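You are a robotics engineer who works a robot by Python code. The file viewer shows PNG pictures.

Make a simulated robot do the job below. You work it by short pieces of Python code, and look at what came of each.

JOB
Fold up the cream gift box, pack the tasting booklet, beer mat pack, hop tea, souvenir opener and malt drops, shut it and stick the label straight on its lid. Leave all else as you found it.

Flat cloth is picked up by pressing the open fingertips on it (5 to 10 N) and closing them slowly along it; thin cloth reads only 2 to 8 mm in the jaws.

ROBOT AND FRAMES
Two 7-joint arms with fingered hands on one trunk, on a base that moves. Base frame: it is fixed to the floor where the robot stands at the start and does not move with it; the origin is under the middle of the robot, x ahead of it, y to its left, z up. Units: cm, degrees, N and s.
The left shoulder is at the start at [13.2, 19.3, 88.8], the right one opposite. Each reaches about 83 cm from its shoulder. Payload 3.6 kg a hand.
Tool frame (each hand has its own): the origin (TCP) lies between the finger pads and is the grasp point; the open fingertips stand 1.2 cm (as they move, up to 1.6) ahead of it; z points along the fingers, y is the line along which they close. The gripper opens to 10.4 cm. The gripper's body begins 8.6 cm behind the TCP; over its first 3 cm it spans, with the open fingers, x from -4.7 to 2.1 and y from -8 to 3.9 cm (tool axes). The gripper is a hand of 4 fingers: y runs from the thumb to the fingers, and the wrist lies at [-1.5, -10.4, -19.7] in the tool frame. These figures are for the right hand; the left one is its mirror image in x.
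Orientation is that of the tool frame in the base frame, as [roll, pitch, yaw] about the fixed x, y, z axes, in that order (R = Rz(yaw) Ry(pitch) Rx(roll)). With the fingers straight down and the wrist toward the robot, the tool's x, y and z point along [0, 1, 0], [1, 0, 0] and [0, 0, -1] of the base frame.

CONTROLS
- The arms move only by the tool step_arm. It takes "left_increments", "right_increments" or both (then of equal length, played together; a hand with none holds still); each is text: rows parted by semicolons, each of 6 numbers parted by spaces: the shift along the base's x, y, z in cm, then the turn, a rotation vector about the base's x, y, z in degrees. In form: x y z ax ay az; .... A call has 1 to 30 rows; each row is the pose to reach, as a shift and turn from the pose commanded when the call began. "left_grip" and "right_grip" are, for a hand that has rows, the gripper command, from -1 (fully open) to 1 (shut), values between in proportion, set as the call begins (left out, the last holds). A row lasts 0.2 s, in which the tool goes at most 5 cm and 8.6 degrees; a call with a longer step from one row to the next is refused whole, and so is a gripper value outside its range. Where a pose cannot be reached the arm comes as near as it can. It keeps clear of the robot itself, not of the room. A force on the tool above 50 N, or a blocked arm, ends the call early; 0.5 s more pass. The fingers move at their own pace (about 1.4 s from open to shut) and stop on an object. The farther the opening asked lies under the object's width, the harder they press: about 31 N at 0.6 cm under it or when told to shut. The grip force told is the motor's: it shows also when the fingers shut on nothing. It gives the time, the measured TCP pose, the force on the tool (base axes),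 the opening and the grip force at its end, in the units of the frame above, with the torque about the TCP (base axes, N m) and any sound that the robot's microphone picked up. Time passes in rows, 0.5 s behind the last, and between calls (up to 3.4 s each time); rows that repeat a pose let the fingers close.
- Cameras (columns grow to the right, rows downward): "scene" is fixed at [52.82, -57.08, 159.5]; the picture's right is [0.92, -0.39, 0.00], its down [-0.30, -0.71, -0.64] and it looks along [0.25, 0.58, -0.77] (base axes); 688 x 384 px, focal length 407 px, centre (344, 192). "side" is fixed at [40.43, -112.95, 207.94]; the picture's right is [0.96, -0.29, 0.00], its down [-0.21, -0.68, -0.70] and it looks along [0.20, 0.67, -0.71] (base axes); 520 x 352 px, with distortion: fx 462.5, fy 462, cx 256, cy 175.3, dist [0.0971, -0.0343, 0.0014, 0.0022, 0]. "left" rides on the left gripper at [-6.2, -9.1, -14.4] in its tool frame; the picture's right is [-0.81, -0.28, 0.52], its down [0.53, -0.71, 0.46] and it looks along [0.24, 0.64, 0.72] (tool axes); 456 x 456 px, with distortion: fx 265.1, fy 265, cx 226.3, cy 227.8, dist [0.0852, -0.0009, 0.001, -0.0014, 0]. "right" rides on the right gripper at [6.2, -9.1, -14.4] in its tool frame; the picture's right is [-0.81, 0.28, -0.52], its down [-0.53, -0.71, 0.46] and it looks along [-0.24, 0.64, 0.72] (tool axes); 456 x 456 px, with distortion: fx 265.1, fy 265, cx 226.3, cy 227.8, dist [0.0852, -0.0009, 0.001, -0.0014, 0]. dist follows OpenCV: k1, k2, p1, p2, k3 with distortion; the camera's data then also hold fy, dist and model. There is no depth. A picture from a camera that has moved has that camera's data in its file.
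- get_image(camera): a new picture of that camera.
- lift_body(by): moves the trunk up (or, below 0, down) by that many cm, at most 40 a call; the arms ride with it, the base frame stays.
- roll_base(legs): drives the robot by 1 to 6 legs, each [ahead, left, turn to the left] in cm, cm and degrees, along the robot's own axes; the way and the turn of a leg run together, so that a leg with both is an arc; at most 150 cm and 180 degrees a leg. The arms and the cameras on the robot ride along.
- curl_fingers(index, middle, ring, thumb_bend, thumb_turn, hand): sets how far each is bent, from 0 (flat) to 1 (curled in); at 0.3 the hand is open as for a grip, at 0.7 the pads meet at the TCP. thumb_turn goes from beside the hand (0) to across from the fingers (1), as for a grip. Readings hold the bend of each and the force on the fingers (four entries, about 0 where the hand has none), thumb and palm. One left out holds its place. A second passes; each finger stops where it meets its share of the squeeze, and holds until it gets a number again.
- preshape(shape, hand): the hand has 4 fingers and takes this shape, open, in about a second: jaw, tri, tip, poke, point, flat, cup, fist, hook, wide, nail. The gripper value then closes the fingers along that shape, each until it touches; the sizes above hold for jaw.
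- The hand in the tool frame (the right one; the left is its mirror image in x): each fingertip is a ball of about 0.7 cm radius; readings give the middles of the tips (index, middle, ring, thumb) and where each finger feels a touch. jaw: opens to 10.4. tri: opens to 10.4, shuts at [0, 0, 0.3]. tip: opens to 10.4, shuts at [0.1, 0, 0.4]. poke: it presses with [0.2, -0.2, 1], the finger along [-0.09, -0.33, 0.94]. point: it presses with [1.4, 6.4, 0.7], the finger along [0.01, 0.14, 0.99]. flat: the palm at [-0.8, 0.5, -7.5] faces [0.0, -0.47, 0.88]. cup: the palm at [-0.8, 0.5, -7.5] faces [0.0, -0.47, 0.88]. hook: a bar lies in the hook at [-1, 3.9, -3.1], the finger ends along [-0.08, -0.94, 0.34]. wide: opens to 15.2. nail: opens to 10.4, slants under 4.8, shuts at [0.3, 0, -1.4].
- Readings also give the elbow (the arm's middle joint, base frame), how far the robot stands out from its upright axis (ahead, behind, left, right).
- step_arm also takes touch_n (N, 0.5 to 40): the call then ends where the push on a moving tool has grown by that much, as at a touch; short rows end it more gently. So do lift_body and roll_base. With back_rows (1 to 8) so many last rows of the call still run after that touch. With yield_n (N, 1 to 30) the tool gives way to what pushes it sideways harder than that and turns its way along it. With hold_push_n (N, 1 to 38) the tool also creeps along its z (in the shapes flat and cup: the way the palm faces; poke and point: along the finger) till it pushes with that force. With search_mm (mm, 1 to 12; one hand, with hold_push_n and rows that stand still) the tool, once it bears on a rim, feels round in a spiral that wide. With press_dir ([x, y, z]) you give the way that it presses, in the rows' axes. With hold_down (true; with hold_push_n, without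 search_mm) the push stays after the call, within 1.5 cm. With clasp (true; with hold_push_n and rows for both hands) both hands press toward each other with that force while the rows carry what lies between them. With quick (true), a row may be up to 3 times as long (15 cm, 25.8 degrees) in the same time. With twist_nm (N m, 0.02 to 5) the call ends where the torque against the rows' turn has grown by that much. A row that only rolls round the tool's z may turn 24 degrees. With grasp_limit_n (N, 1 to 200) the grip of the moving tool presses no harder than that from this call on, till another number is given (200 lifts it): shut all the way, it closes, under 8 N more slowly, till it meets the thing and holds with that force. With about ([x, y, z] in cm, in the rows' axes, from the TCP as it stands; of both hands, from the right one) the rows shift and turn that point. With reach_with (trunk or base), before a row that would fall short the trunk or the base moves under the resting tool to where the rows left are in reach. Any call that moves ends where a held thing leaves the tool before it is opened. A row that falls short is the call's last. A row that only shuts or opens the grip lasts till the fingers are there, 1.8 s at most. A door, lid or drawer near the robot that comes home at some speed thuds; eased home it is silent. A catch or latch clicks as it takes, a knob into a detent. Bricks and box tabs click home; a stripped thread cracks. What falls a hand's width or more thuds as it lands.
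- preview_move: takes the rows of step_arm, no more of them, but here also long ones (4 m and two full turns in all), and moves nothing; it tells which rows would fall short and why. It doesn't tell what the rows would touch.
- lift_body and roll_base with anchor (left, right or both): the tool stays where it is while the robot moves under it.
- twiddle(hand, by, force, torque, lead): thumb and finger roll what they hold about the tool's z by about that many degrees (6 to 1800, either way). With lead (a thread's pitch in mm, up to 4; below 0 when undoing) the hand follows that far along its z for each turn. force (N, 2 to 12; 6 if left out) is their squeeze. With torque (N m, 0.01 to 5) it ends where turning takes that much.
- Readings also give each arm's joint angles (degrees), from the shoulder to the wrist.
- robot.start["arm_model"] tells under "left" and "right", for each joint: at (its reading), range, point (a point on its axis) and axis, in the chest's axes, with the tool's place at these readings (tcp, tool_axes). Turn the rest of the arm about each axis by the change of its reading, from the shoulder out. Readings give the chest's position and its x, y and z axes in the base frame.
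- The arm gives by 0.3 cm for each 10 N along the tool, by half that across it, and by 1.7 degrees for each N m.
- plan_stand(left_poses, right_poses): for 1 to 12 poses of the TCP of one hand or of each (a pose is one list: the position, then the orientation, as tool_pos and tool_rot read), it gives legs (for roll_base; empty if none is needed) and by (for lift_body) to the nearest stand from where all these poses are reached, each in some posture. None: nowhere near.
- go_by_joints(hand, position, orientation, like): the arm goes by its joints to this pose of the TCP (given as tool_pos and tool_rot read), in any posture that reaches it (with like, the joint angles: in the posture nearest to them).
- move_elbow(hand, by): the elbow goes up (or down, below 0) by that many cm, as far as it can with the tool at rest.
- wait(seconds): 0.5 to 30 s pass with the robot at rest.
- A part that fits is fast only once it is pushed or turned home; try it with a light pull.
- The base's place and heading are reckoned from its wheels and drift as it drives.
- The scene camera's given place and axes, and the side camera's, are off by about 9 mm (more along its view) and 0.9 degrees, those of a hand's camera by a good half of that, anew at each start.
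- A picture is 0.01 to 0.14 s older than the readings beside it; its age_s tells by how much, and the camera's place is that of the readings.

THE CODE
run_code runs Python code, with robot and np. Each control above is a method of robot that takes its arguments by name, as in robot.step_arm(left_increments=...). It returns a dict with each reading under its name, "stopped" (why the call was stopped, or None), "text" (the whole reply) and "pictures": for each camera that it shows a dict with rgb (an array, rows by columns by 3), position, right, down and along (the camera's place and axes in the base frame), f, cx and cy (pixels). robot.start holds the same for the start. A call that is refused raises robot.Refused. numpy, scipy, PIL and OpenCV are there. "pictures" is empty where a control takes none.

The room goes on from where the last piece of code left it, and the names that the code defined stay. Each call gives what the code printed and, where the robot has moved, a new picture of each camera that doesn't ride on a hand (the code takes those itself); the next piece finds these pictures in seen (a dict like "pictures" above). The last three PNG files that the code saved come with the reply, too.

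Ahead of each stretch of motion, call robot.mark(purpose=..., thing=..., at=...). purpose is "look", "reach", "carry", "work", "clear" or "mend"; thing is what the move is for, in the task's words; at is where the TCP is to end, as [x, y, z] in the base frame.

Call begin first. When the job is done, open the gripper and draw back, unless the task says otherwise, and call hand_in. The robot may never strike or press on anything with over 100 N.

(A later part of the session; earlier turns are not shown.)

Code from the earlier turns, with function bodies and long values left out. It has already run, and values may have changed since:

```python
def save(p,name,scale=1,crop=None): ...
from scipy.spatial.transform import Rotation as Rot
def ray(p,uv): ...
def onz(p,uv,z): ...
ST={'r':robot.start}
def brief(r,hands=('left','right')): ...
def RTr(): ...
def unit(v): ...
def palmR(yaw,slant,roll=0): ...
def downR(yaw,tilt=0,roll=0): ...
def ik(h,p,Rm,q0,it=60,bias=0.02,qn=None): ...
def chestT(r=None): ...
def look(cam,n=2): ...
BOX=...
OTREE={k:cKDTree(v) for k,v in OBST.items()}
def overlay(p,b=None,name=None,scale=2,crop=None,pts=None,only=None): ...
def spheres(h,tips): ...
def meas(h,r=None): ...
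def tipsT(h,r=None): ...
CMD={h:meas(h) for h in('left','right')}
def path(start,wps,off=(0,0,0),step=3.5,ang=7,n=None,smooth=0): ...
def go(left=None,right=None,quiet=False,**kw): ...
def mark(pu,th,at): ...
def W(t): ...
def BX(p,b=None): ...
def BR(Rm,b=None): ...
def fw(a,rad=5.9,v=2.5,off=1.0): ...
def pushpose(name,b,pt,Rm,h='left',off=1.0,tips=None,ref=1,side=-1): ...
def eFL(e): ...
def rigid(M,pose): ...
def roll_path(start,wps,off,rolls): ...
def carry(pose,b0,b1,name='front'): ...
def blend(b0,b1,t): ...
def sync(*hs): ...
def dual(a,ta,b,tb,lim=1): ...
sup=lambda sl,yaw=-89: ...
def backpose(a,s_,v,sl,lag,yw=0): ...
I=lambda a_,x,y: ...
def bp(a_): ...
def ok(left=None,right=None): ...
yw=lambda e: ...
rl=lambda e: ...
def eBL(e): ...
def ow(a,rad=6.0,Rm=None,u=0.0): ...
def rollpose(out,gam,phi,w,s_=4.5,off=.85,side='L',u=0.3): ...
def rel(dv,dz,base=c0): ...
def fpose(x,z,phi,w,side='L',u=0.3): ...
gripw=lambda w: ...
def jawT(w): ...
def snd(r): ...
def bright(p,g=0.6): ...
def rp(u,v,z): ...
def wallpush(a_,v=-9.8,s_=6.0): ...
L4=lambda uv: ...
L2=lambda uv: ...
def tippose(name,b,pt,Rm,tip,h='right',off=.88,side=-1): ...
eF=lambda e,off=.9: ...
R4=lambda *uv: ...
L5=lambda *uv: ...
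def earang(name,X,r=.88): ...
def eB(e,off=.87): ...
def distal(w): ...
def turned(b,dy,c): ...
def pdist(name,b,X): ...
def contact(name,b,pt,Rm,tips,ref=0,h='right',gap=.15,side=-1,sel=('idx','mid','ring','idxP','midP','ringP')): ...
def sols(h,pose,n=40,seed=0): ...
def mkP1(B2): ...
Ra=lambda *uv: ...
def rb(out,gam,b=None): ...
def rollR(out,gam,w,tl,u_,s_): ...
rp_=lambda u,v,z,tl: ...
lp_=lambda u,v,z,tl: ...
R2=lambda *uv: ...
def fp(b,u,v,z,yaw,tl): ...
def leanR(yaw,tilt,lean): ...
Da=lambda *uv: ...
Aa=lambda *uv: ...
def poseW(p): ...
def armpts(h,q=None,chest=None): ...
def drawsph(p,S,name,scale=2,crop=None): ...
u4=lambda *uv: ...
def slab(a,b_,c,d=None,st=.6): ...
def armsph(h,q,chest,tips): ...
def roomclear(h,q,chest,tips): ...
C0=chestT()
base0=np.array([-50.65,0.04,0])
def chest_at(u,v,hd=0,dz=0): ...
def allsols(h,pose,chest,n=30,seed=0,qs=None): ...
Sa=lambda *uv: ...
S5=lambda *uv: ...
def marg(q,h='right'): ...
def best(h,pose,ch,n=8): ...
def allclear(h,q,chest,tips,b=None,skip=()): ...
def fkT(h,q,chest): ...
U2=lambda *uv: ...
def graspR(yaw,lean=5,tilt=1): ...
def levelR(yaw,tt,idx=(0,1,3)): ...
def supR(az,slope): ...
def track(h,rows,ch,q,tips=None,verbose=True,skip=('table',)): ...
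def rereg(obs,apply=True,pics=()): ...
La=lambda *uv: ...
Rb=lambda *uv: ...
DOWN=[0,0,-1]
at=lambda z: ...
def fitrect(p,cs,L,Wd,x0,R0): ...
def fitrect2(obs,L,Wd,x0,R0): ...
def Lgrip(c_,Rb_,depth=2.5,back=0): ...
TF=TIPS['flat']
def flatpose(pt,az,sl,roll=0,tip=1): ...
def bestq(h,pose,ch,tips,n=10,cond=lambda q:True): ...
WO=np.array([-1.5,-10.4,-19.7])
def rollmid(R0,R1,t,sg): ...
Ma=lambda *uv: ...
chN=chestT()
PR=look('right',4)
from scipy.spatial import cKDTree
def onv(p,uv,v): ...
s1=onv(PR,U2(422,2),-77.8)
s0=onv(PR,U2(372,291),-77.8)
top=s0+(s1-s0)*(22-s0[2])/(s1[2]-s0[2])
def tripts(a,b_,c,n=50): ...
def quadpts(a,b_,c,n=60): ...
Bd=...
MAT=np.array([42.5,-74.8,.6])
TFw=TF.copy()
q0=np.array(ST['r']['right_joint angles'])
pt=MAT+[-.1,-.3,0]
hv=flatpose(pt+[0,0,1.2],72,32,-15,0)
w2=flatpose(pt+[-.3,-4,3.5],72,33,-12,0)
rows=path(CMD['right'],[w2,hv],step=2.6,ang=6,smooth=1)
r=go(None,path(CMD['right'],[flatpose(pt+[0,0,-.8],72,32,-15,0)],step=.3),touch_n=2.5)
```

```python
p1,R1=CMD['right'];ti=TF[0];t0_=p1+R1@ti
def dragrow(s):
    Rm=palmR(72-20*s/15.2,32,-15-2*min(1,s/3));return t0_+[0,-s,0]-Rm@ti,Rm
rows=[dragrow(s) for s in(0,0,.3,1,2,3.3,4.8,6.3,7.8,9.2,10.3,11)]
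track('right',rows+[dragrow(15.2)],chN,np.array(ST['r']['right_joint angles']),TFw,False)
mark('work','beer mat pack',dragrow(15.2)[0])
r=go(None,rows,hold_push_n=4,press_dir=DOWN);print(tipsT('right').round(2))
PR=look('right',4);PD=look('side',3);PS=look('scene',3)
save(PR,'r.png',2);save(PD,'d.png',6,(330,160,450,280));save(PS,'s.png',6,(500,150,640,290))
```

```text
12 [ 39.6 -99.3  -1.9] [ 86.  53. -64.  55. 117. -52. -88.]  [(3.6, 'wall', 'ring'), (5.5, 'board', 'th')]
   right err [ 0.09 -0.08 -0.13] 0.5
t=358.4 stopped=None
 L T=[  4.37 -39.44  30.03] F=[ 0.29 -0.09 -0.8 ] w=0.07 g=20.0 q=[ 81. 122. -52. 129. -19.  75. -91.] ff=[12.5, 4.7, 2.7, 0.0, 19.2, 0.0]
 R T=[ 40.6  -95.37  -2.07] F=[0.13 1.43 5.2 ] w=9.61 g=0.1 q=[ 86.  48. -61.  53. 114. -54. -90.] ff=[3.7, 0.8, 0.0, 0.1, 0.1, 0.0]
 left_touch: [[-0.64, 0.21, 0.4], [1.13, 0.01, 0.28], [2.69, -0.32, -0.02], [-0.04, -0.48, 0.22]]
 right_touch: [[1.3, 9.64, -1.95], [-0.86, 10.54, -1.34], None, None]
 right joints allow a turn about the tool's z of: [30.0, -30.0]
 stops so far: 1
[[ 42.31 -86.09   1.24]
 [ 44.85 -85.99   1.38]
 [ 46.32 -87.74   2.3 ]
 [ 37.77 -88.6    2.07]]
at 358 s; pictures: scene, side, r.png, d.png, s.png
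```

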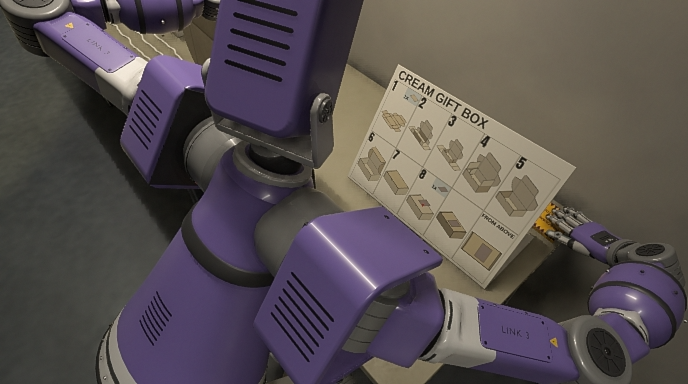

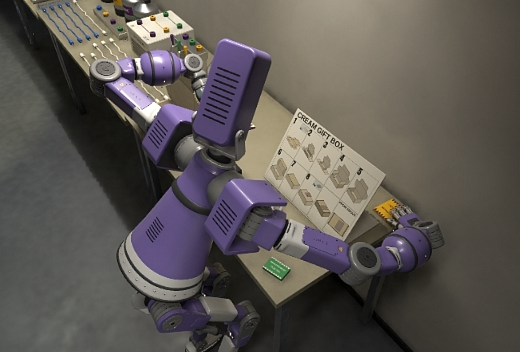

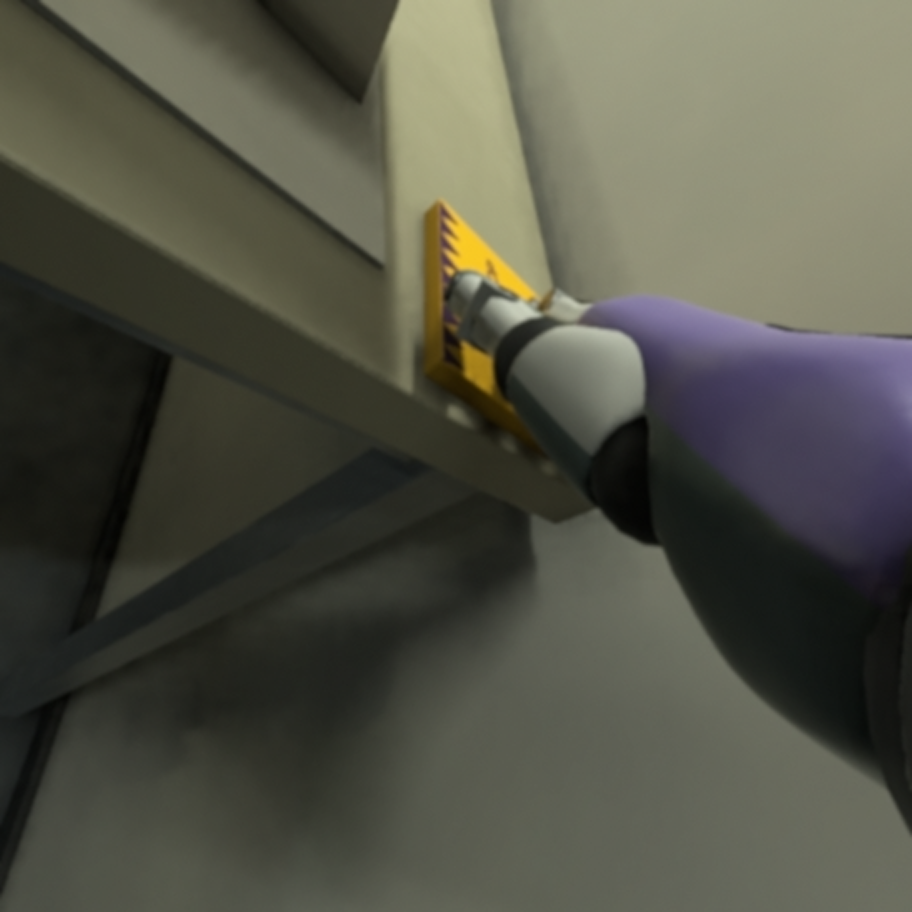

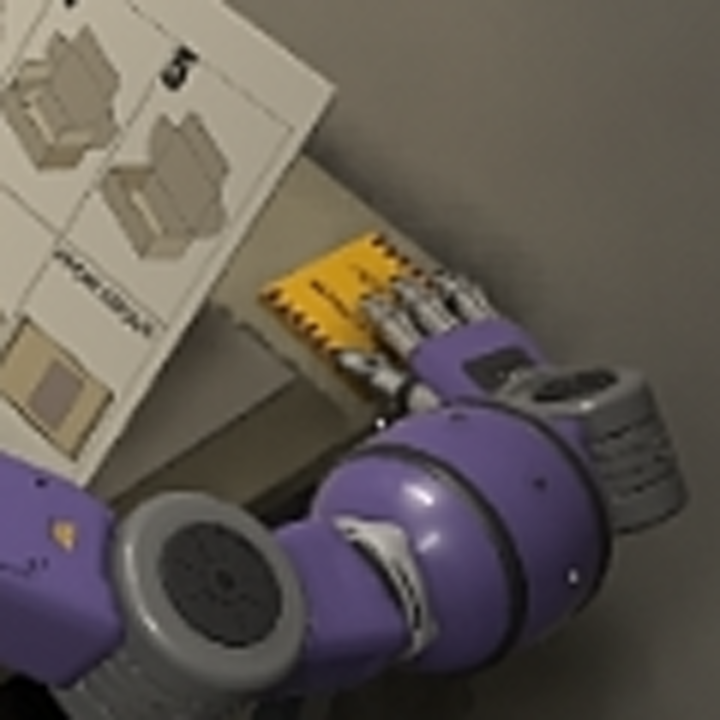

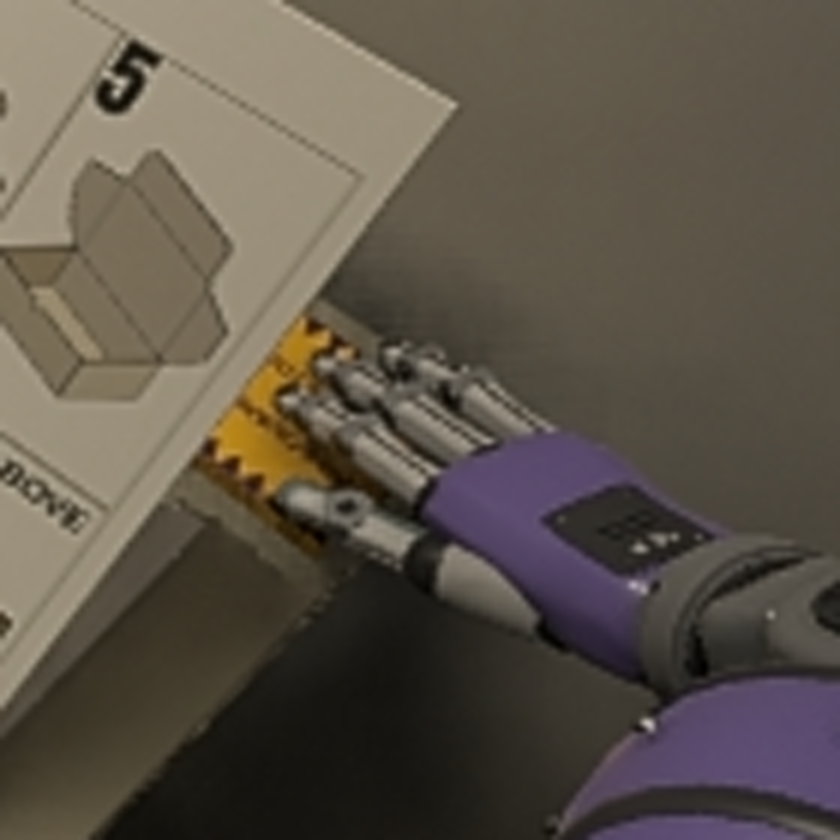

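```python
a0=onz(PR,U2(440,199),.62);a1=onz(PR,U2(444,361),.62);b0=onz(PR,U2(425,213),-.25);b1=onz(PR,U2(425,373),-.25);print(a0,b0,a1,b1,np.linalg.norm(a0-a1))
for a in((0,153),(250,300),(400,388),(520,460)):print('edge',onz(PR,U2(*a),-.25))
print('plate',onz(PR,U2(383,267),-.2))
e=unit(a0-a1);n_=np.array([e[1],-e[0],0]);cM=(a0+a1)/2+n_*4.5;print(cM,np.degrees(np.arctan2(n_[1],n_[0])))
```

```text
[ 38.43 -80.97   0.62] [ 38.41 -80.98  -0.25] [ 37.96 -90.03   0.62] [ 37.95 -89.99  -0.25] 9.070674455766492
edge [ 27.31 -91.17  -0.25]
edge [ 31.94 -91.2   -0.25]
edge [ 36.81 -91.25  -0.25]
edge [ 42.91 -91.4   -0.25]
plate [ 36.08 -86.41  -0.2 ]
[ 42.69 -85.73   0.62] -2.9754991809834763
at 358 s; pictures: none, as the robot has not moved
```

```python
p1,R1=CMD['right'];t0_=p1+R1@ti+[0,11,0]
rows=[dragrow(11+s) for s in(0,.4,1.2,2.3,3.4,4.2,4.6)]
r=go(None,rows,hold_push_n=3.5,press_dir=DOWN);print(tipsT('right').round(2))
PR=look('right',4);save(PR,'r.png',2)
```

```text
right err [-0.01 -0.02  0.11] 0.5
t=360.3 stopped=None
 L T=[  4.36 -39.43  30.04] F=[ 0.18  0.57 -1.  ] w=0.1 g=20.2 q=[ 81. 122. -52. 129. -19.  75. -91.] ff=[12.1, 5.3, 2.6, 0.0, 19.5, 0.0]
 R T=[ 39.57 -99.76  -1.91] F=[-0.57  1.54  4.1 ] w=0.01 g=0.0 q=[ 85.  52. -60.  54. 114. -53. -87.] ff=[3.7, 0.2, 0.0, 0.0, 0.0, 0.0]
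 left_touch: [[-0.69, 0.13, 0.38], [1.02, -0.03, 0.33], [2.73, -0.25, 0.01], [0.01, -0.55, 0.15]]
 right_touch: [[1.33, 9.61, -1.99], None, None, None]
 right joints allow a turn about the tool's z of: [30.0, -30.0]
 stops so far: 1
[[ 42.33 -90.7    1.3 ]
 [ 44.84 -90.93   1.49]
 [ 46.16 -92.77   2.31]
 [ 37.56 -92.7    2.23]]
at 360 s; pictures: scene, side, r.png
```

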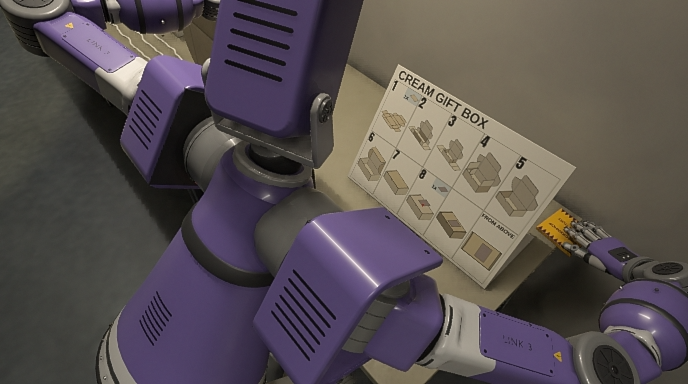

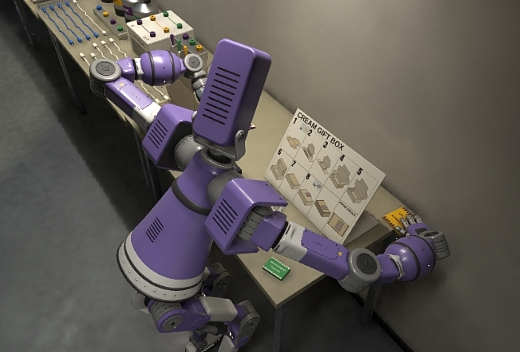

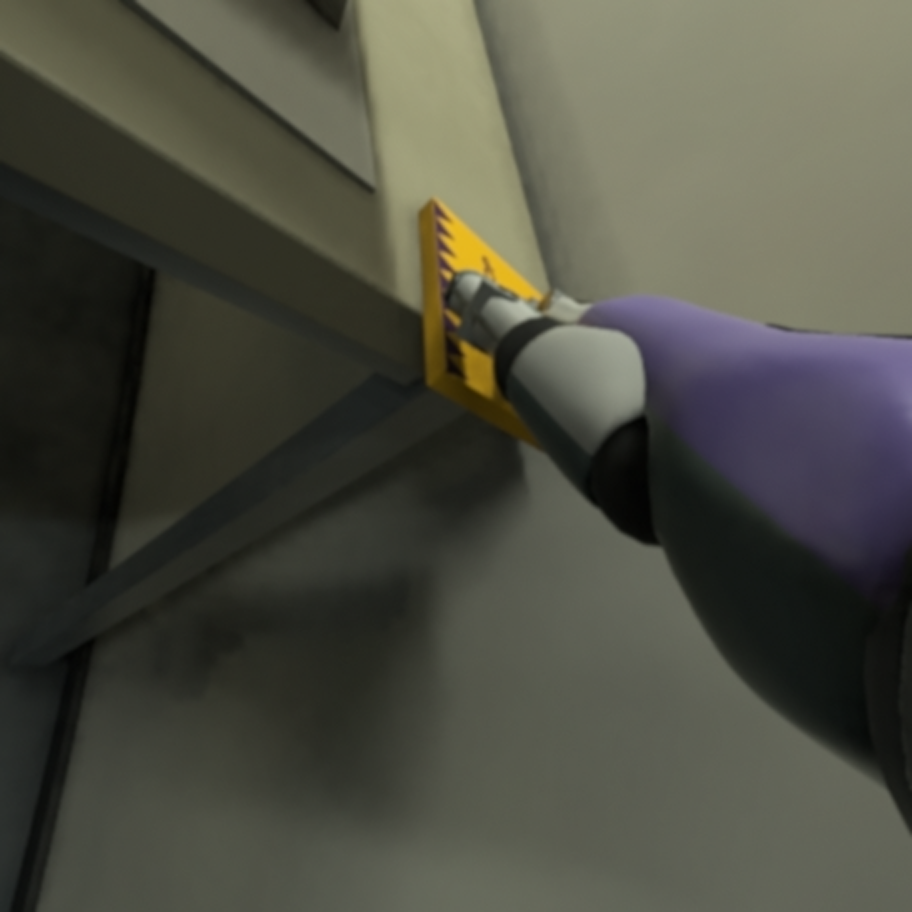

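```python
a0=onz(PR,U2(434,197),.62);a1=onz(PR,U2(447,374),.62);b0=onz(PR,U2(419,212),-.25);b1=onz(PR,U2(427,386),-.25);print(a0,b0,a1,b1,np.linalg.norm(a0-a1))
for a in((0,48),(200,176),(420,311)):print('edge',onz(PR,U2(*a),-.25))
print('under',onv(PR,U2(400,381),-91.25))
e=unit(a0-a1+b0-b1);n_=np.array([e[1],-e[0],0]);cM=(a0+a1)/2+n_*4.5;yM=np.degrees(np.arctan2(n_[1],n_[0]));print(cM,yM)
OTREE['mats']=cKDTree(np.vstack([quadpts(a1+[0,0,dz],a0+[0,0,dz],a1+n_*9+[0,0,dz],30) for dz in(0,-.85)]))
sync('right');mR=CMD['right'];AZ=57
PIN=np.array([42.2,-93.2,.2]);RP=supR(AZ,6)
preP=(PIN-RP[:,2]*5+[0,-1,.5],RP)
up=(mR[0]+[-.5,-1.2,3.2],mR[1]);W0=up[0]+up[1]@WO;W1=preP[0]+preP[1]@WO;print(W0,W1)
sg=1 if rollmid(up[1],RP,.5,1)[0,1]>0 else -1
Wm=lambda t:W0+(W1-W0)*t+np.sin(np.pi*t)*np.array([-1.5,-2,0])
rows=path(mR,[(mR[0]+[0,0,1.2],None),up],n=3)+path(up,[(Wm(t),rollmid(up[1],RP,t,sg)) for t in(.25,.5,.75,1)],off=WO,step=4,ang=8.4)
print(len(rows));q=track('right',rows[1::2]+[rows[-1]],chN,np.array(ST['r']['right_joint angles']),TFw,True,skip=());print(ok(None,rows))
print(allclear('right',q,chN,jawT(10.4)))
```

```text
[ 38.31 -85.62   0.62] [ 38.28 -85.66  -0.25] [ 37.42 -94.69   0.62] [ 37.36 -94.69  -0.25] 9.116949598820204
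edge [ 26.25 -91.34  -0.25]
edge [ 29.93 -91.4   -0.25]
edge [ 37.52 -91.38  -0.25]
under [ 39.87 -91.25  -4.01]
[ 42.34 -90.6    0.62] -5.705792799287824
[  30.33 -110.5    19.36] [  28.16 -113.07   13.62]
27
   0 [  39.4 -100.4    0.2] [ 86.  54. -60.  57. 114. -55. -84.]  [(2.1, 'mats', 'idx'), (2.9, 'table', 'idx')]
   1 [  38.9 -101.     1.1] [ 87.  56. -60.  57. 115. -55. -77.]  [(3.3, 'wall', 'ring'), (3.4, 'mats', 'idx')]
   2 [  38.5 -101.2    1. ] [ 86.  57. -61.  57. 116. -52. -62.]  [(2.1, 'wall', 'ring'), (3.5, 'mats', 'mid')]
   3 [  38.3 -101.4    1. ] [ 86.  58. -62.  57. 118. -50. -48.]  [(1.4, 'wall', 'ring'), (4.0, 'mats', 'idx')]
   4 [  38.1 -101.5    0.9] [ 86.  58. -63.  56. 119. -48. -33.]  [(1.0, 'wall', 'mid'), (4.6, 'mats', 'idx')]
   5 [  37.9 -101.4    0.9] [ 86.  59. -65.  56. 120. -47. -17.]  [(1.0, 'wall', 'mid'), (5.9, 'mats', 'idx')]
   6 [  37.9 -101.4    0.9] [ 87.  59. -67.  55. 121. -47.  -2.]  [(1.6, 'wall', 'mid'), (7.5, 'mats', 'idx')]
   7 [  38.  -101.2    0.9] [ 87.  59. -70.  55. 122. -47.  13.]  [(2.5, 'wall', 'idx'), (8.7, 'mats', 'th')]
   8 [  38.  -100.7    0.9] [ 88.  59. -72.  54. 124. -49.  28.]  [(3.5, 'wall', 'idx'), (9.3, 'mats', 'th')]
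   9 [  38.3 -100.4    1. ] [ 89.  59. -73.  53. 126. -50.  43.]  [(4.8, 'wall', 'idx'), (10.1, 'mats', 'th')]
   10 [ 38.5 -99.9   1. ] [ 89.  58. -75.  52. 129. -52.  57.]  [(5.9, 'wall', 'th'), (10.6, 'mats', 'th')]
   11 [ 38.8 -99.2   1.1] [ 89.  57. -77.  52. 132. -54.  71.]  [(7.1, 'wall', 'th'), (10.2, 'mats', 'ringP')]
   12 [ 39.2 -98.6   1.2] [ 90.  57. -78.  51. 135. -56.  84.]  [(8.4, 'wall', 'th'), (8.6, 'mats', 'ringP')]
   13 [ 39.5 -98.4   1.2] [ 90.  56. -78.  50. 137. -57.  91.]  [(7.8, 'mats', 'ringP'), (9.0, 'table', 'ring')]
right hand would fall short: row 26, 27 (row 26: joint 7 at its end (1 is at the shoulder); short by 0.1 cm and 82.0 degrees; another posture of the arm reaches the last pose; with reach_with the robot looks for a place from which the rows are in reach)
right fingertips at the last pose, as now bent (base frame): [[118.1, -42.4, 72.0], [116.0, -41.4, 71.0], [113.8, -41.1, 71.9], [120.3, -44.9, 76.1]]
False
[(4.5, 'mats', 'ring'), (5.8, 'table', 'ring'), (9.6, 'wall', 'th')]
at 360 s; pictures: scene, side
```

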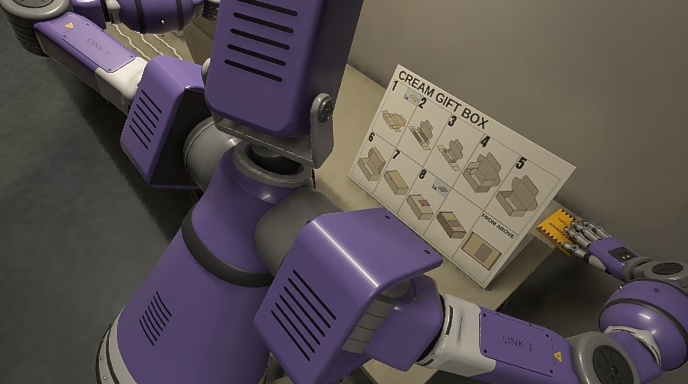

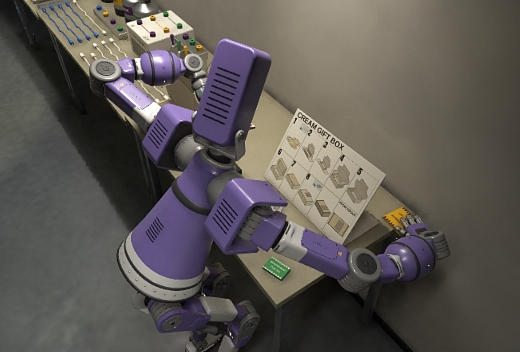

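```python
def inc(h,rows):
    p0,R0=CMD[h];out=[];last=np.zeros(3)
    for p,Rm in rows:
        d=RTr()@(p-p0);rv=np.degrees(Rot.from_matrix(RTr()@Rm@R0.T@RTr().T).as_rotvec());n=np.linalg.norm(rv)
        if n>1e-6:
            alt=rv*(n-360)/n
            if np.linalg.norm(alt-last)<np.linalg.norm(rv-last):rv=alt
        last=rv;out.append(' '.join('%.3f'%x for x in(*d,*rv)))
    return '; '.join(out)
up=(mR[0]+[-1,-2,4.6],mR[1]);W0=up[0]+up[1]@WO
preP=(PIN-RP[:,2]*3+[0,-1,0],RP);W1=preP[0]+preP[1]@WO
Wm=lambda t:W0+(W1-W0)*t+np.sin(np.pi*t)*np.array([-1,-1,0])
rows1=path(mR,[(mR[0]+[0,0,1.2],None),up],n=4,smooth=1)
rows2=path(up,[(Wm(t),rollmid(up[1],RP,t,sg)) for t in(.25,.5,.75,1)],off=WO,step=4,ang=8.5)
print(len(rows2));q=track('right',rows1,chN,np.array(ST['r']['right_joint angles']),TFw,False,skip=())
print(allclear('right',q,chN,jawT(10.4)))
q=track('right',rows2[1::2]+[rows2[-1]],chN,q,jawT(6),True,skip=());print(ok(None,rows1+rows2))
```

```text
23
   3 [  38.6 -101.8    2.6] [ 88.  57. -59.  59. 114. -57. -83.]  [(4.5, 'mats', 'idx'), (4.5, 'wall', 'ring')]
[(1.8, 'mats', 'idx'), (5.4, 'table', 'idx'), (5.9, 'wall', 'ring')]
   0 [  38.4 -101.4    2.3] [ 87.  58. -60.  59. 115. -54. -68.]  [(3.1, 'mats', 'idx'), (5.9, 'wall', 'ringP')]
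   1 [  38.4 -101.2    2. ] [ 87.  58. -61.  59. 117. -51. -52.]  [(3.3, 'mats', 'idx'), (5.3, 'wall', 'ringP')]
   2 [  38.5 -101.     1.8] [ 87.  58. -63.  58. 117. -48. -36.]  [(3.6, 'mats', 'idx'), (5.0, 'wall', 'ringP')]
   3 [  38.4 -100.5    1.6] [ 87.  58. -65.  58. 118. -47. -20.]  [(3.7, 'mats', 'idx'), (5.1, 'wall', 'midP')]
   4 [  38.6 -100.2    1.4] [ 88.  58. -68.  57. 119. -46.  -4.]  [(4.0, 'mats', 'idx'), (5.3, 'wall', 'midP')]
   5 [ 38.8 -99.9   1.2] [ 88.  58. -70.  56. 120. -46.  12.]  [(4.0, 'mats', 'th'), (5.9, 'wall', 'midP')]
   6 [ 38.9 -99.2   1. ] [ 89.  58. -72.  55. 122. -47.  28.]  [(3.1, 'mats', 'th'), (6.4, 'wall', 'idxP')]
   7 [ 39.2 -98.8   0.9] [ 89.  57. -74.  54. 124. -48.  43.]  [(2.7, 'mats', 'th'), (6.1, 'table', 'th')]
   8 [ 39.6 -98.2   0.8] [ 90.  56. -76.  53. 127. -50.  57.]  [(2.8, 'mats', 'th'), (6.0, 'table', 'th')]
   9 [ 39.8 -97.5   0.6] [ 90.  55. -77.  51. 130. -53.  71.]  [(2.9, 'mats', 'th'), (5.9, 'table', 'th')]
   10 [ 40.3 -96.9   0.6] [ 90.  54. -78.  50. 134. -55.  85.]  [(2.8, 'mats', 'mid'), (4.6, 'table', 'ring')]
   11 [ 40.6 -96.7   0.5] [ 90.  54. -78.  49. 137. -56.  92.]  [(2.4, 'mats', 'ring'), (3.8, 'table', 'ring')]
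True
at 360 s; pictures: scene, side
```

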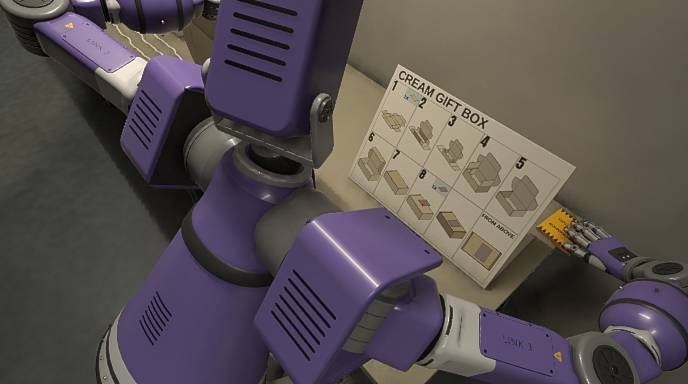

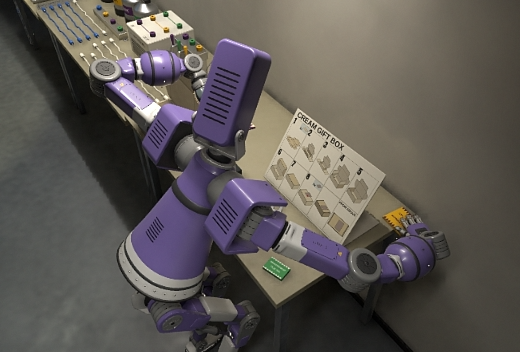

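```python
mark('reach','beer mat pack',PIN)
r=go(None,rows1,quiet=True)
r=robot.preshape(shape='tri',hand='right');brief(r,('right',));print(r['right_fingertips'])
r=go(None,rows2,right_grip=-.05);print(r['right_fingertips']);print(tipsT('right').round(2))
PR=look('right',4);PS=look('scene',3);PD=look('side',3)
Mc=np.array([a1,a0,a0+n_*9,a1+n_*9])
overlay(PR,BOX,'r.png',2,pts=Mc,only=[]);save(PS,'s.png',6,(500,150,640,290))
```

```text
right err [-0.14 -0.07 -0.21] 0.7
t=362.5 stopped=None
 R T=[  38.53 -101.84    2.35] F=[ 0.19 -0.06  0.9 ] w=9.8 g=0.0 q=[ 87.  57. -59.  59. 113. -57. -82.] ff=[0.0, 0.0, 0.0, 0.1, 0.1, 0.1]
 left_touch: [[-0.66, 0.18, 0.41], [0.98, -0.06, 0.29], [2.7, -0.27, 0.0], [0.04, -0.41, 0.39]]
 stops so far: 1
[[0.91, 6.03, 0.23], [-0.89, 6.04, 0.34], [-2.47, -0.69, -4.96], [0.79, -5.28, 0.43]]
   right err [ 0.01 -0.06 -0.18] 0.5
t=367.7 stopped=None
 L T=[  4.4  -39.47  30.03] F=[ 0.12  0.38 -0.3 ] w=0.11 g=20.3 q=[ 81. 122. -52. 130. -19.  75. -91.] ff=[12.4, 5.4, 2.5, 0.1, 19.7, 0.0]
 R T=[ 40.58 -96.76   0.33] F=[0.75 0.4  0.  ] w=5.29 g=0.1 q=[ 88.  53. -75.  48. 135. -56.  91.] ff=[0.0, 0.0, 0.0, 0.1, 0.0, 0.0]
 left_touch: [[-0.72, 0.15, 0.43], [1.14, -0.03, 0.32], [2.55, -0.25, -0.02], [-0.01, -0.51, 0.15]]
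 right joints allow a turn about the tool's z of: [10.0, -120.0]
 stops so far: 1
[[0.8, 3.35, 0.41], [-0.88, 3.49, 0.41], [-2.48, -0.68, -5.52], [0.03, -3.54, 0.35]]
[[ 41.31 -97.13  -3.04]
 [ 39.89 -96.23  -3.19]
 [ 35.54 -99.96   1.53]
 [ 40.97 -96.2    3.82]]
at 368 s; pictures: scene, side, r.png, s.png
```

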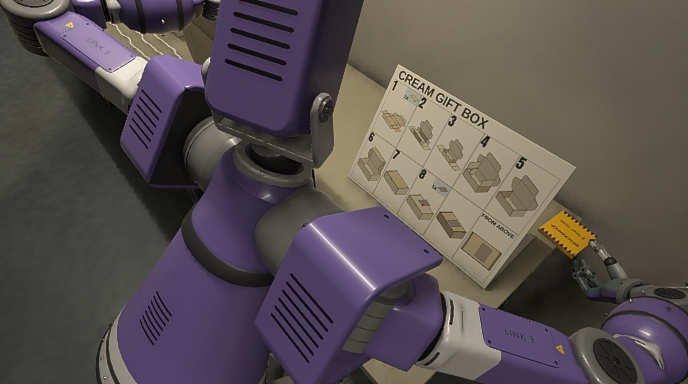

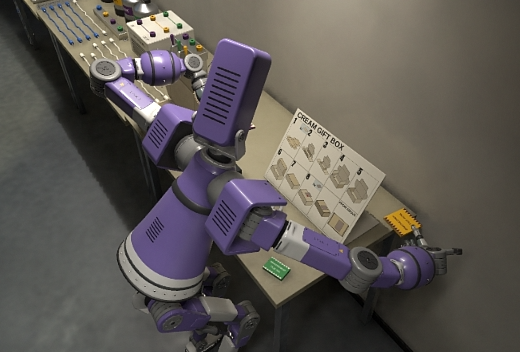

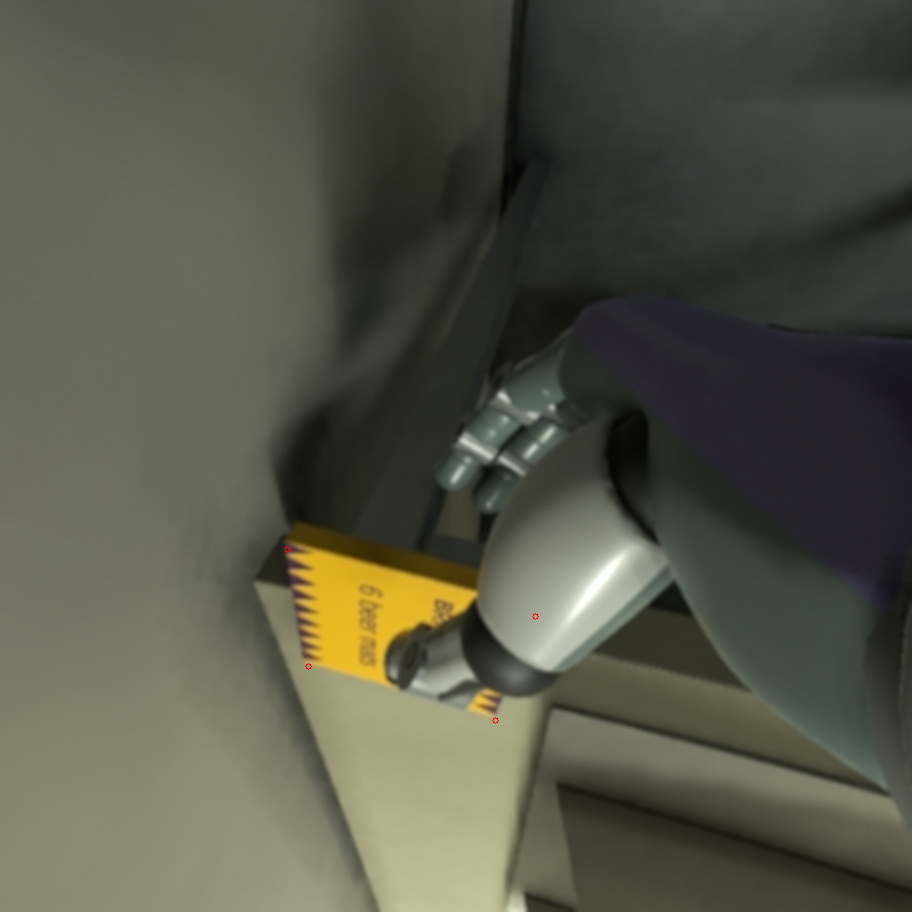

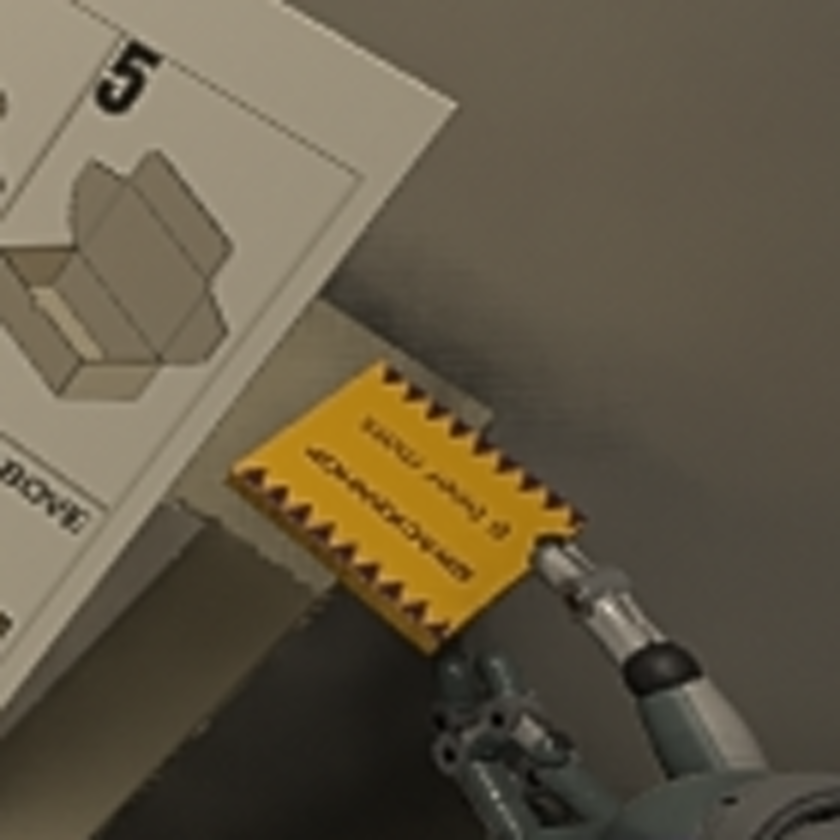

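```python
print(onz(PR,U2(285,543),.62),onz(PR,U2(305,660),.62),onz(PR,U2(496,717),.62),'corner',onz(PR,U2(254,581),-.25),onz(PR,U2(595,652),-.25))
tt=np.array(ST['r']['right_fingertips']);ts=tt.copy();ts[0,1]=ts[1,1]=1.0;ts[3,1]=-1.0
PIN=np.array([42.6,-93.25,.2])
N_,Q_=spheres('right',ts);X=PIN+Q_[:,:3]@RP.T
for nm in('ring','ringP','mid','idx'):
    mk=N_==nm;print(nm,(OTREE['mats'].query(X[mk])[0]-Q_[mk,3]).min().round(2),(-91.38-X[mk,1]-Q_[mk,3]).min().round(2))
rows=path(CMD['right'],[(PIN,RP)],step=1.2);print(ok(None,rows))
```

```text
[ 46.4  -95.97   0.62] [ 47.33 -87.08   0.62] [ 38.29 -86.04   0.62] corner [ 49.24 -91.48  -0.25] [ 34.98 -91.78  -0.25]
ring 0.08 2.46
ringP 1.17 2.41
mid -0.07 0.44
idx -0.08 1.35
True
at 368 s; pictures: scene, side
```

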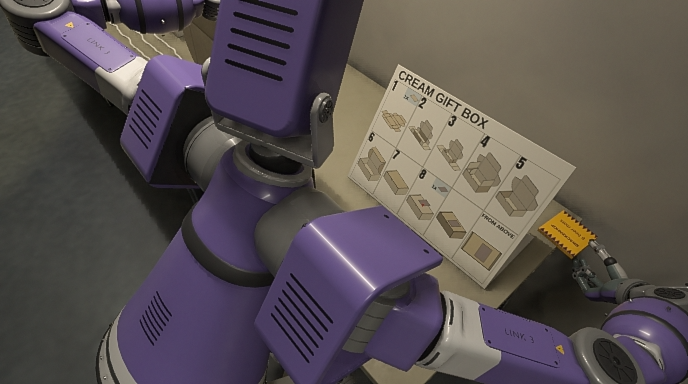

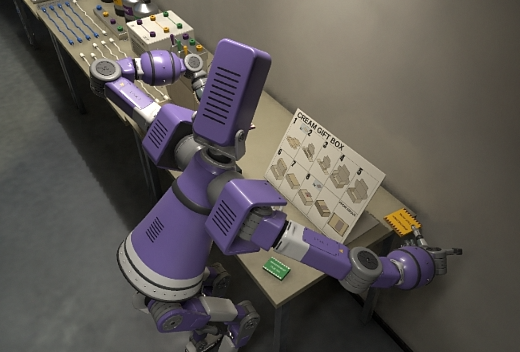

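```python
PIN=np.array([42.8,-93.65,.2])
r=go(None,path(CMD['right'],[(PIN,RP)],step=1.2),quiet=True)
r=go(None,[CMD['right']]*2,right_grip=1,grasp_limit_n=20);print(tipsT('right').round(2),r['right_fingertips'])
PR=look('right',4);PS=look('scene',3)
overlay(PR,BOX,'r.png',2,pts=Mc+[0,-.35,0],only=[]);save(PS,'s.png',6,(500,150,640,290))
```

```text
right err [ 0.12 -0.14 -0.09] 0.5
   right err [ 0.09 -0.16 -0.07] 0.6
t=371.8 stopped=None
 L T=[  4.4  -39.47  30.03] F=[ 0.63  0.01 -0.8 ] w=0.11 g=20.2 q=[ 81. 122. -52. 130. -19.  75. -91.] ff=[12.3, 5.5, 2.5, 0.1, 19.6, 0.0]
 R T=[ 42.89 -93.81   0.13] F=[ 0.41 -0.02  0.9 ] w=0.2 g=20.0 q=[ 89.  48. -75.  45. 133. -55.  93.] ff=[8.4, 11.7, 0.1, 0.0, 20.0, 0.0]
 left_mean force: [-0.04, -0.03, -0.51]
 left_touch: [[-0.66, 0.15, 0.42], [1.15, -0.01, 0.14], [2.59, -0.21, -0.05], [0.03, -0.47, 0.15]]
 right_mean force: [-0.07, -0.02, -0.07]
 right_touch: [[0.93, 0.28, 0.25], [-0.59, 0.21, 0.42], None, [0.1, -0.72, 0.4]]
 right joints allow a turn about the tool's z of: [10.0, -110.0]
 stops so far: 1
[[ 43.86 -94.05  -0.69]
 [ 42.58 -93.21  -0.6 ]
 [ 37.33 -97.66   1.4 ]
 [ 43.16 -93.55   1.31]] [[0.94, 0.79, 0.41], [-0.59, 0.69, 0.4], [-2.55, -0.67, -6.35], [0.09, -1.21, 0.25]]
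at 372 s; pictures: scene, side, r.png, s.png
```

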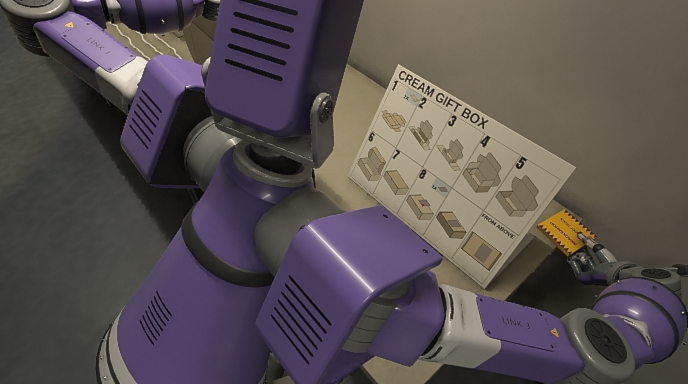

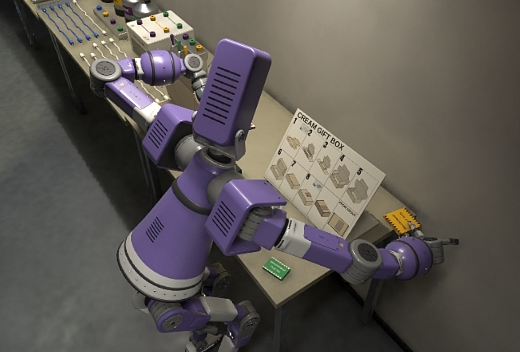

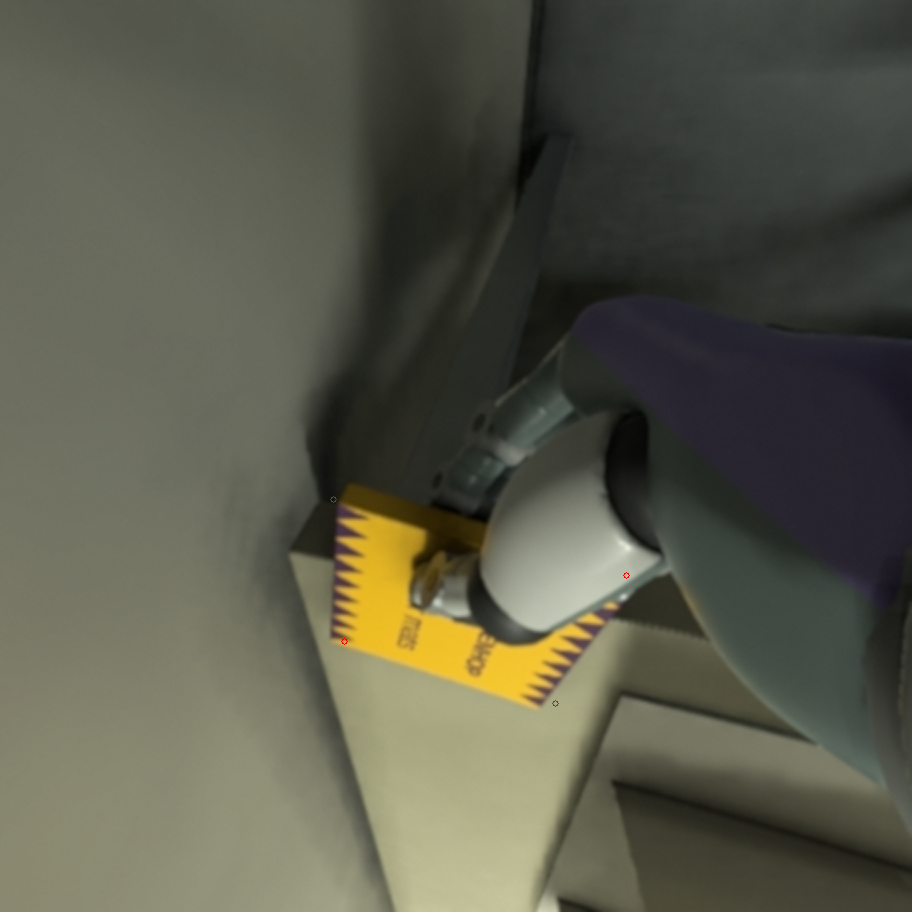

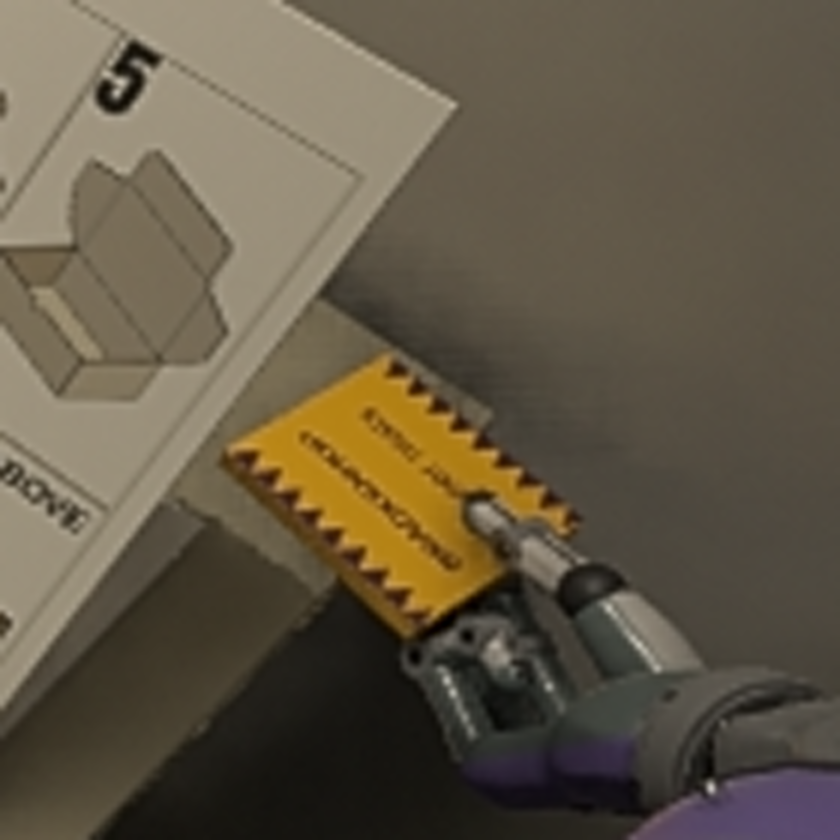

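```python
del OTREE['mats']
chN=chestT();baseN=chN[0]-(C0[0]-base0);hdN=np.degrees(np.arctan2(chN[1][1,1],chN[1][0,1]))-90+.4;print(baseN,hdN)
mR=CMD['right']
rowsR=path(mR,[(mR[0]+[-.3,-.5,2],None),(mR[0]+[-4,-7,7],supR(55,6)),(np.array([27,-102,15]),supR(58,5)),(np.array([17,-97,20]),supR(65,5))],step=3,smooth=1)
qR=track('right',rowsR,chN,np.array(ST['r']['right_joint angles']),jawT(.5),False)
m=meas('right');Mt=(Mc+[0,-.35,0]-m[0])@m[1]
print([round(OTREE['board'].query(quadpts(*(p+Mt@Rm.T)[[0,1,3]],10))[0].min(),1) for p,Rm in rowsR]);print(ok(None,rowsR))
qL=np.array(ST['r']['left_joint angles'])
CS=(-40,-14,10)
for t in np.linspace(0,1,8):
    ch=chest_at(*(np.array([baseN[0],baseN[1],0])*(1-t)+np.array(CS)*t));print(allclear('left',qL,ch,jawT(.4))[:2],allclear('right',qR,ch,jawT(.5))[:1])
P_={'tea':(np.array([-5.3,-81.6,.7]),downR(16)),'tin':(np.array([-7.2,-67,.8]),downR(20)),'opener':(np.array([7.5,-56,.6]),downR(36)),'box90L':(BX([.5,4,2]),BR(downR(90))),'box90Lh':(BX([-.5,3,13]),BR(downR(90))),'mats':(BX([0,2,3.5]),BR(supR(65,30))),'mats2':(BX([0,0,3.5]),BR(supR(65,72)))}
for base in[(-40,-14,10),(-42,-14,10),(-40,-12,5),(-39,-16,15)]:
    ch=chest_at(*base);s=''
    for k,p in P_.items():
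        ss=[q for q in allsols('right',p,ch,10) if q[5]<0]
        q=max(ss,key=marg) if ss else None
        s+=f"\n   {k}:"+(f"{marg(q):.0f} {q.round(0)}" if q is not None else 'none')
    print(base,s)
```

```text
[-22.71 -63.18  -0.08] 0.08269314149178231
   12 [ 17. -97.  20.] [ 93. 107. -73. 112. 142. -60. 102.]  [(12.6, 'board', 'idx'), (31.1, 'wall', 'cam')]
[np.float64(3.3), np.float64(5.4), np.float64(7.7), np.float64(9.9), np.float64(10.2), np.float64(8.3), np.float64(7.2), np.float64(7.1), np.float64(7.2), np.float64(6.5), np.float64(5.5), np.float64(5.9), np.float64(7.6)]
True
[(9.4, 'tuck', 'w6'), (13.0, 'flapR', 'palm')] [(12.3, 'board', 'idx')]
[(7.9, 'tuck', 'w7'), (8.5, 'flapR', 'palm')] [(9.4, 'board', 'idx')]
[(7.3, 'tuck', 'palm'), (8.4, 'lid', 'palm')] [(10.5, 'board', 'idx')]
[(9.4, 'tuck', 'cam'), (10.7, 'lid', 'palm')] [(11.8, 'board', 'idxP')]
[(11.9, 'tuck', 'cam'), (13.9, 'lid', 'idxP')] [(13.2, 'board', 'idxP')]
[(15.8, 'tuck', 'cam'), (17.2, 'lid', 'idxP')] [(14.5, 'board', 'idx')]
[(18.3, 'front', 'midP'), (18.4, 's1L', 'midP')] [(11.6, 'disp', 'ringP')]
[(20.0, 'front', 'midP'), (20.1, 'outL', 'midP')] [(8.5, 'disp', 'midP')]
(-40, -14, 10) 
   tea:38 [ -2.  63.  58.  44.  94. -77. -76.]
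   tin:35 [-10.  37.  66.  96.  82. -80. -52.]
   opener:28 [ 22.  42.  39.  94.  69. -87. -48.]
   box90L:0 [  41.  -23.  -21.  110.   14. -106.  -50.]
   box90Lh:5 [ 165.    2. -140.  118. -152.   -2.  -82.]
   mats:18 [  88.   22.  -85.  126.   45.  -85. -135.]
   mats2:14 [ 109.    3.  -94.   95.   91. -101. -140.]
(-42, -14, 10) 
   tea:38 [  4.  65.  53.  40.  93. -77. -76.]
   tin:34 [ -6.  39.  64.  94.  79. -81. -51.]
   opener:28 [ 27.  43.  36.  90.  67. -87. -49.]
   box90L:0 [  44.  -23.  -18.  106.   15. -106.  -50.]
   box90Lh:6 [ 164.    1. -141.  114. -154.   -6.  -81.]
   mats:21 [  92.   23.  -87.  123.   48.  -80. -136.]
   mats2:16 [ 112.    3.  -97.   91.   93.  -99. -144.]
(-40, -12, 5) 
   tea:30 [ 20.  69.  35.  32.  95. -77. -81.]
   tin:33 [ -2.  43.  60.  92.  80. -82. -53.]
   opener:27 [ 31.  43.  31.  89.  68. -88. -50.]
   box90L:3 [ 147.   -7. -144.  109.  -41.   -7.  157.]
   box90Lh:5 [ 165.   -0. -138.  117. -153.   -4.  -83.]
   mats:19 [  92.   21.  -89.  125.   47.  -81. -136.]
   mats2:15 [ 110.    0.  -96.   94.   91. -100. -143.]
(-39, -16, 15) 
   tea:43 [  11.  101.  -85.   53. -121.  -65. -125.]
   tin:38 [-19.  31.  72. 100.  86. -77. -52.]
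   opener:28 [ 12.  39.  49. 100.  70. -87. -46.]
   box90L:0 [  39.  -23.  -19.  112.   12. -106.  -48.]
   box90Lh:0 [ 167.    2. -142.  121.  -42.   -2.  172.]
   mats:17 [  83.   22.  -80.  127.   41.  -90. -133.]
   mats2:12 [ 107.    5.  -92.   96.   90. -103. -136.]
at 372 s; pictures: scene, side
```

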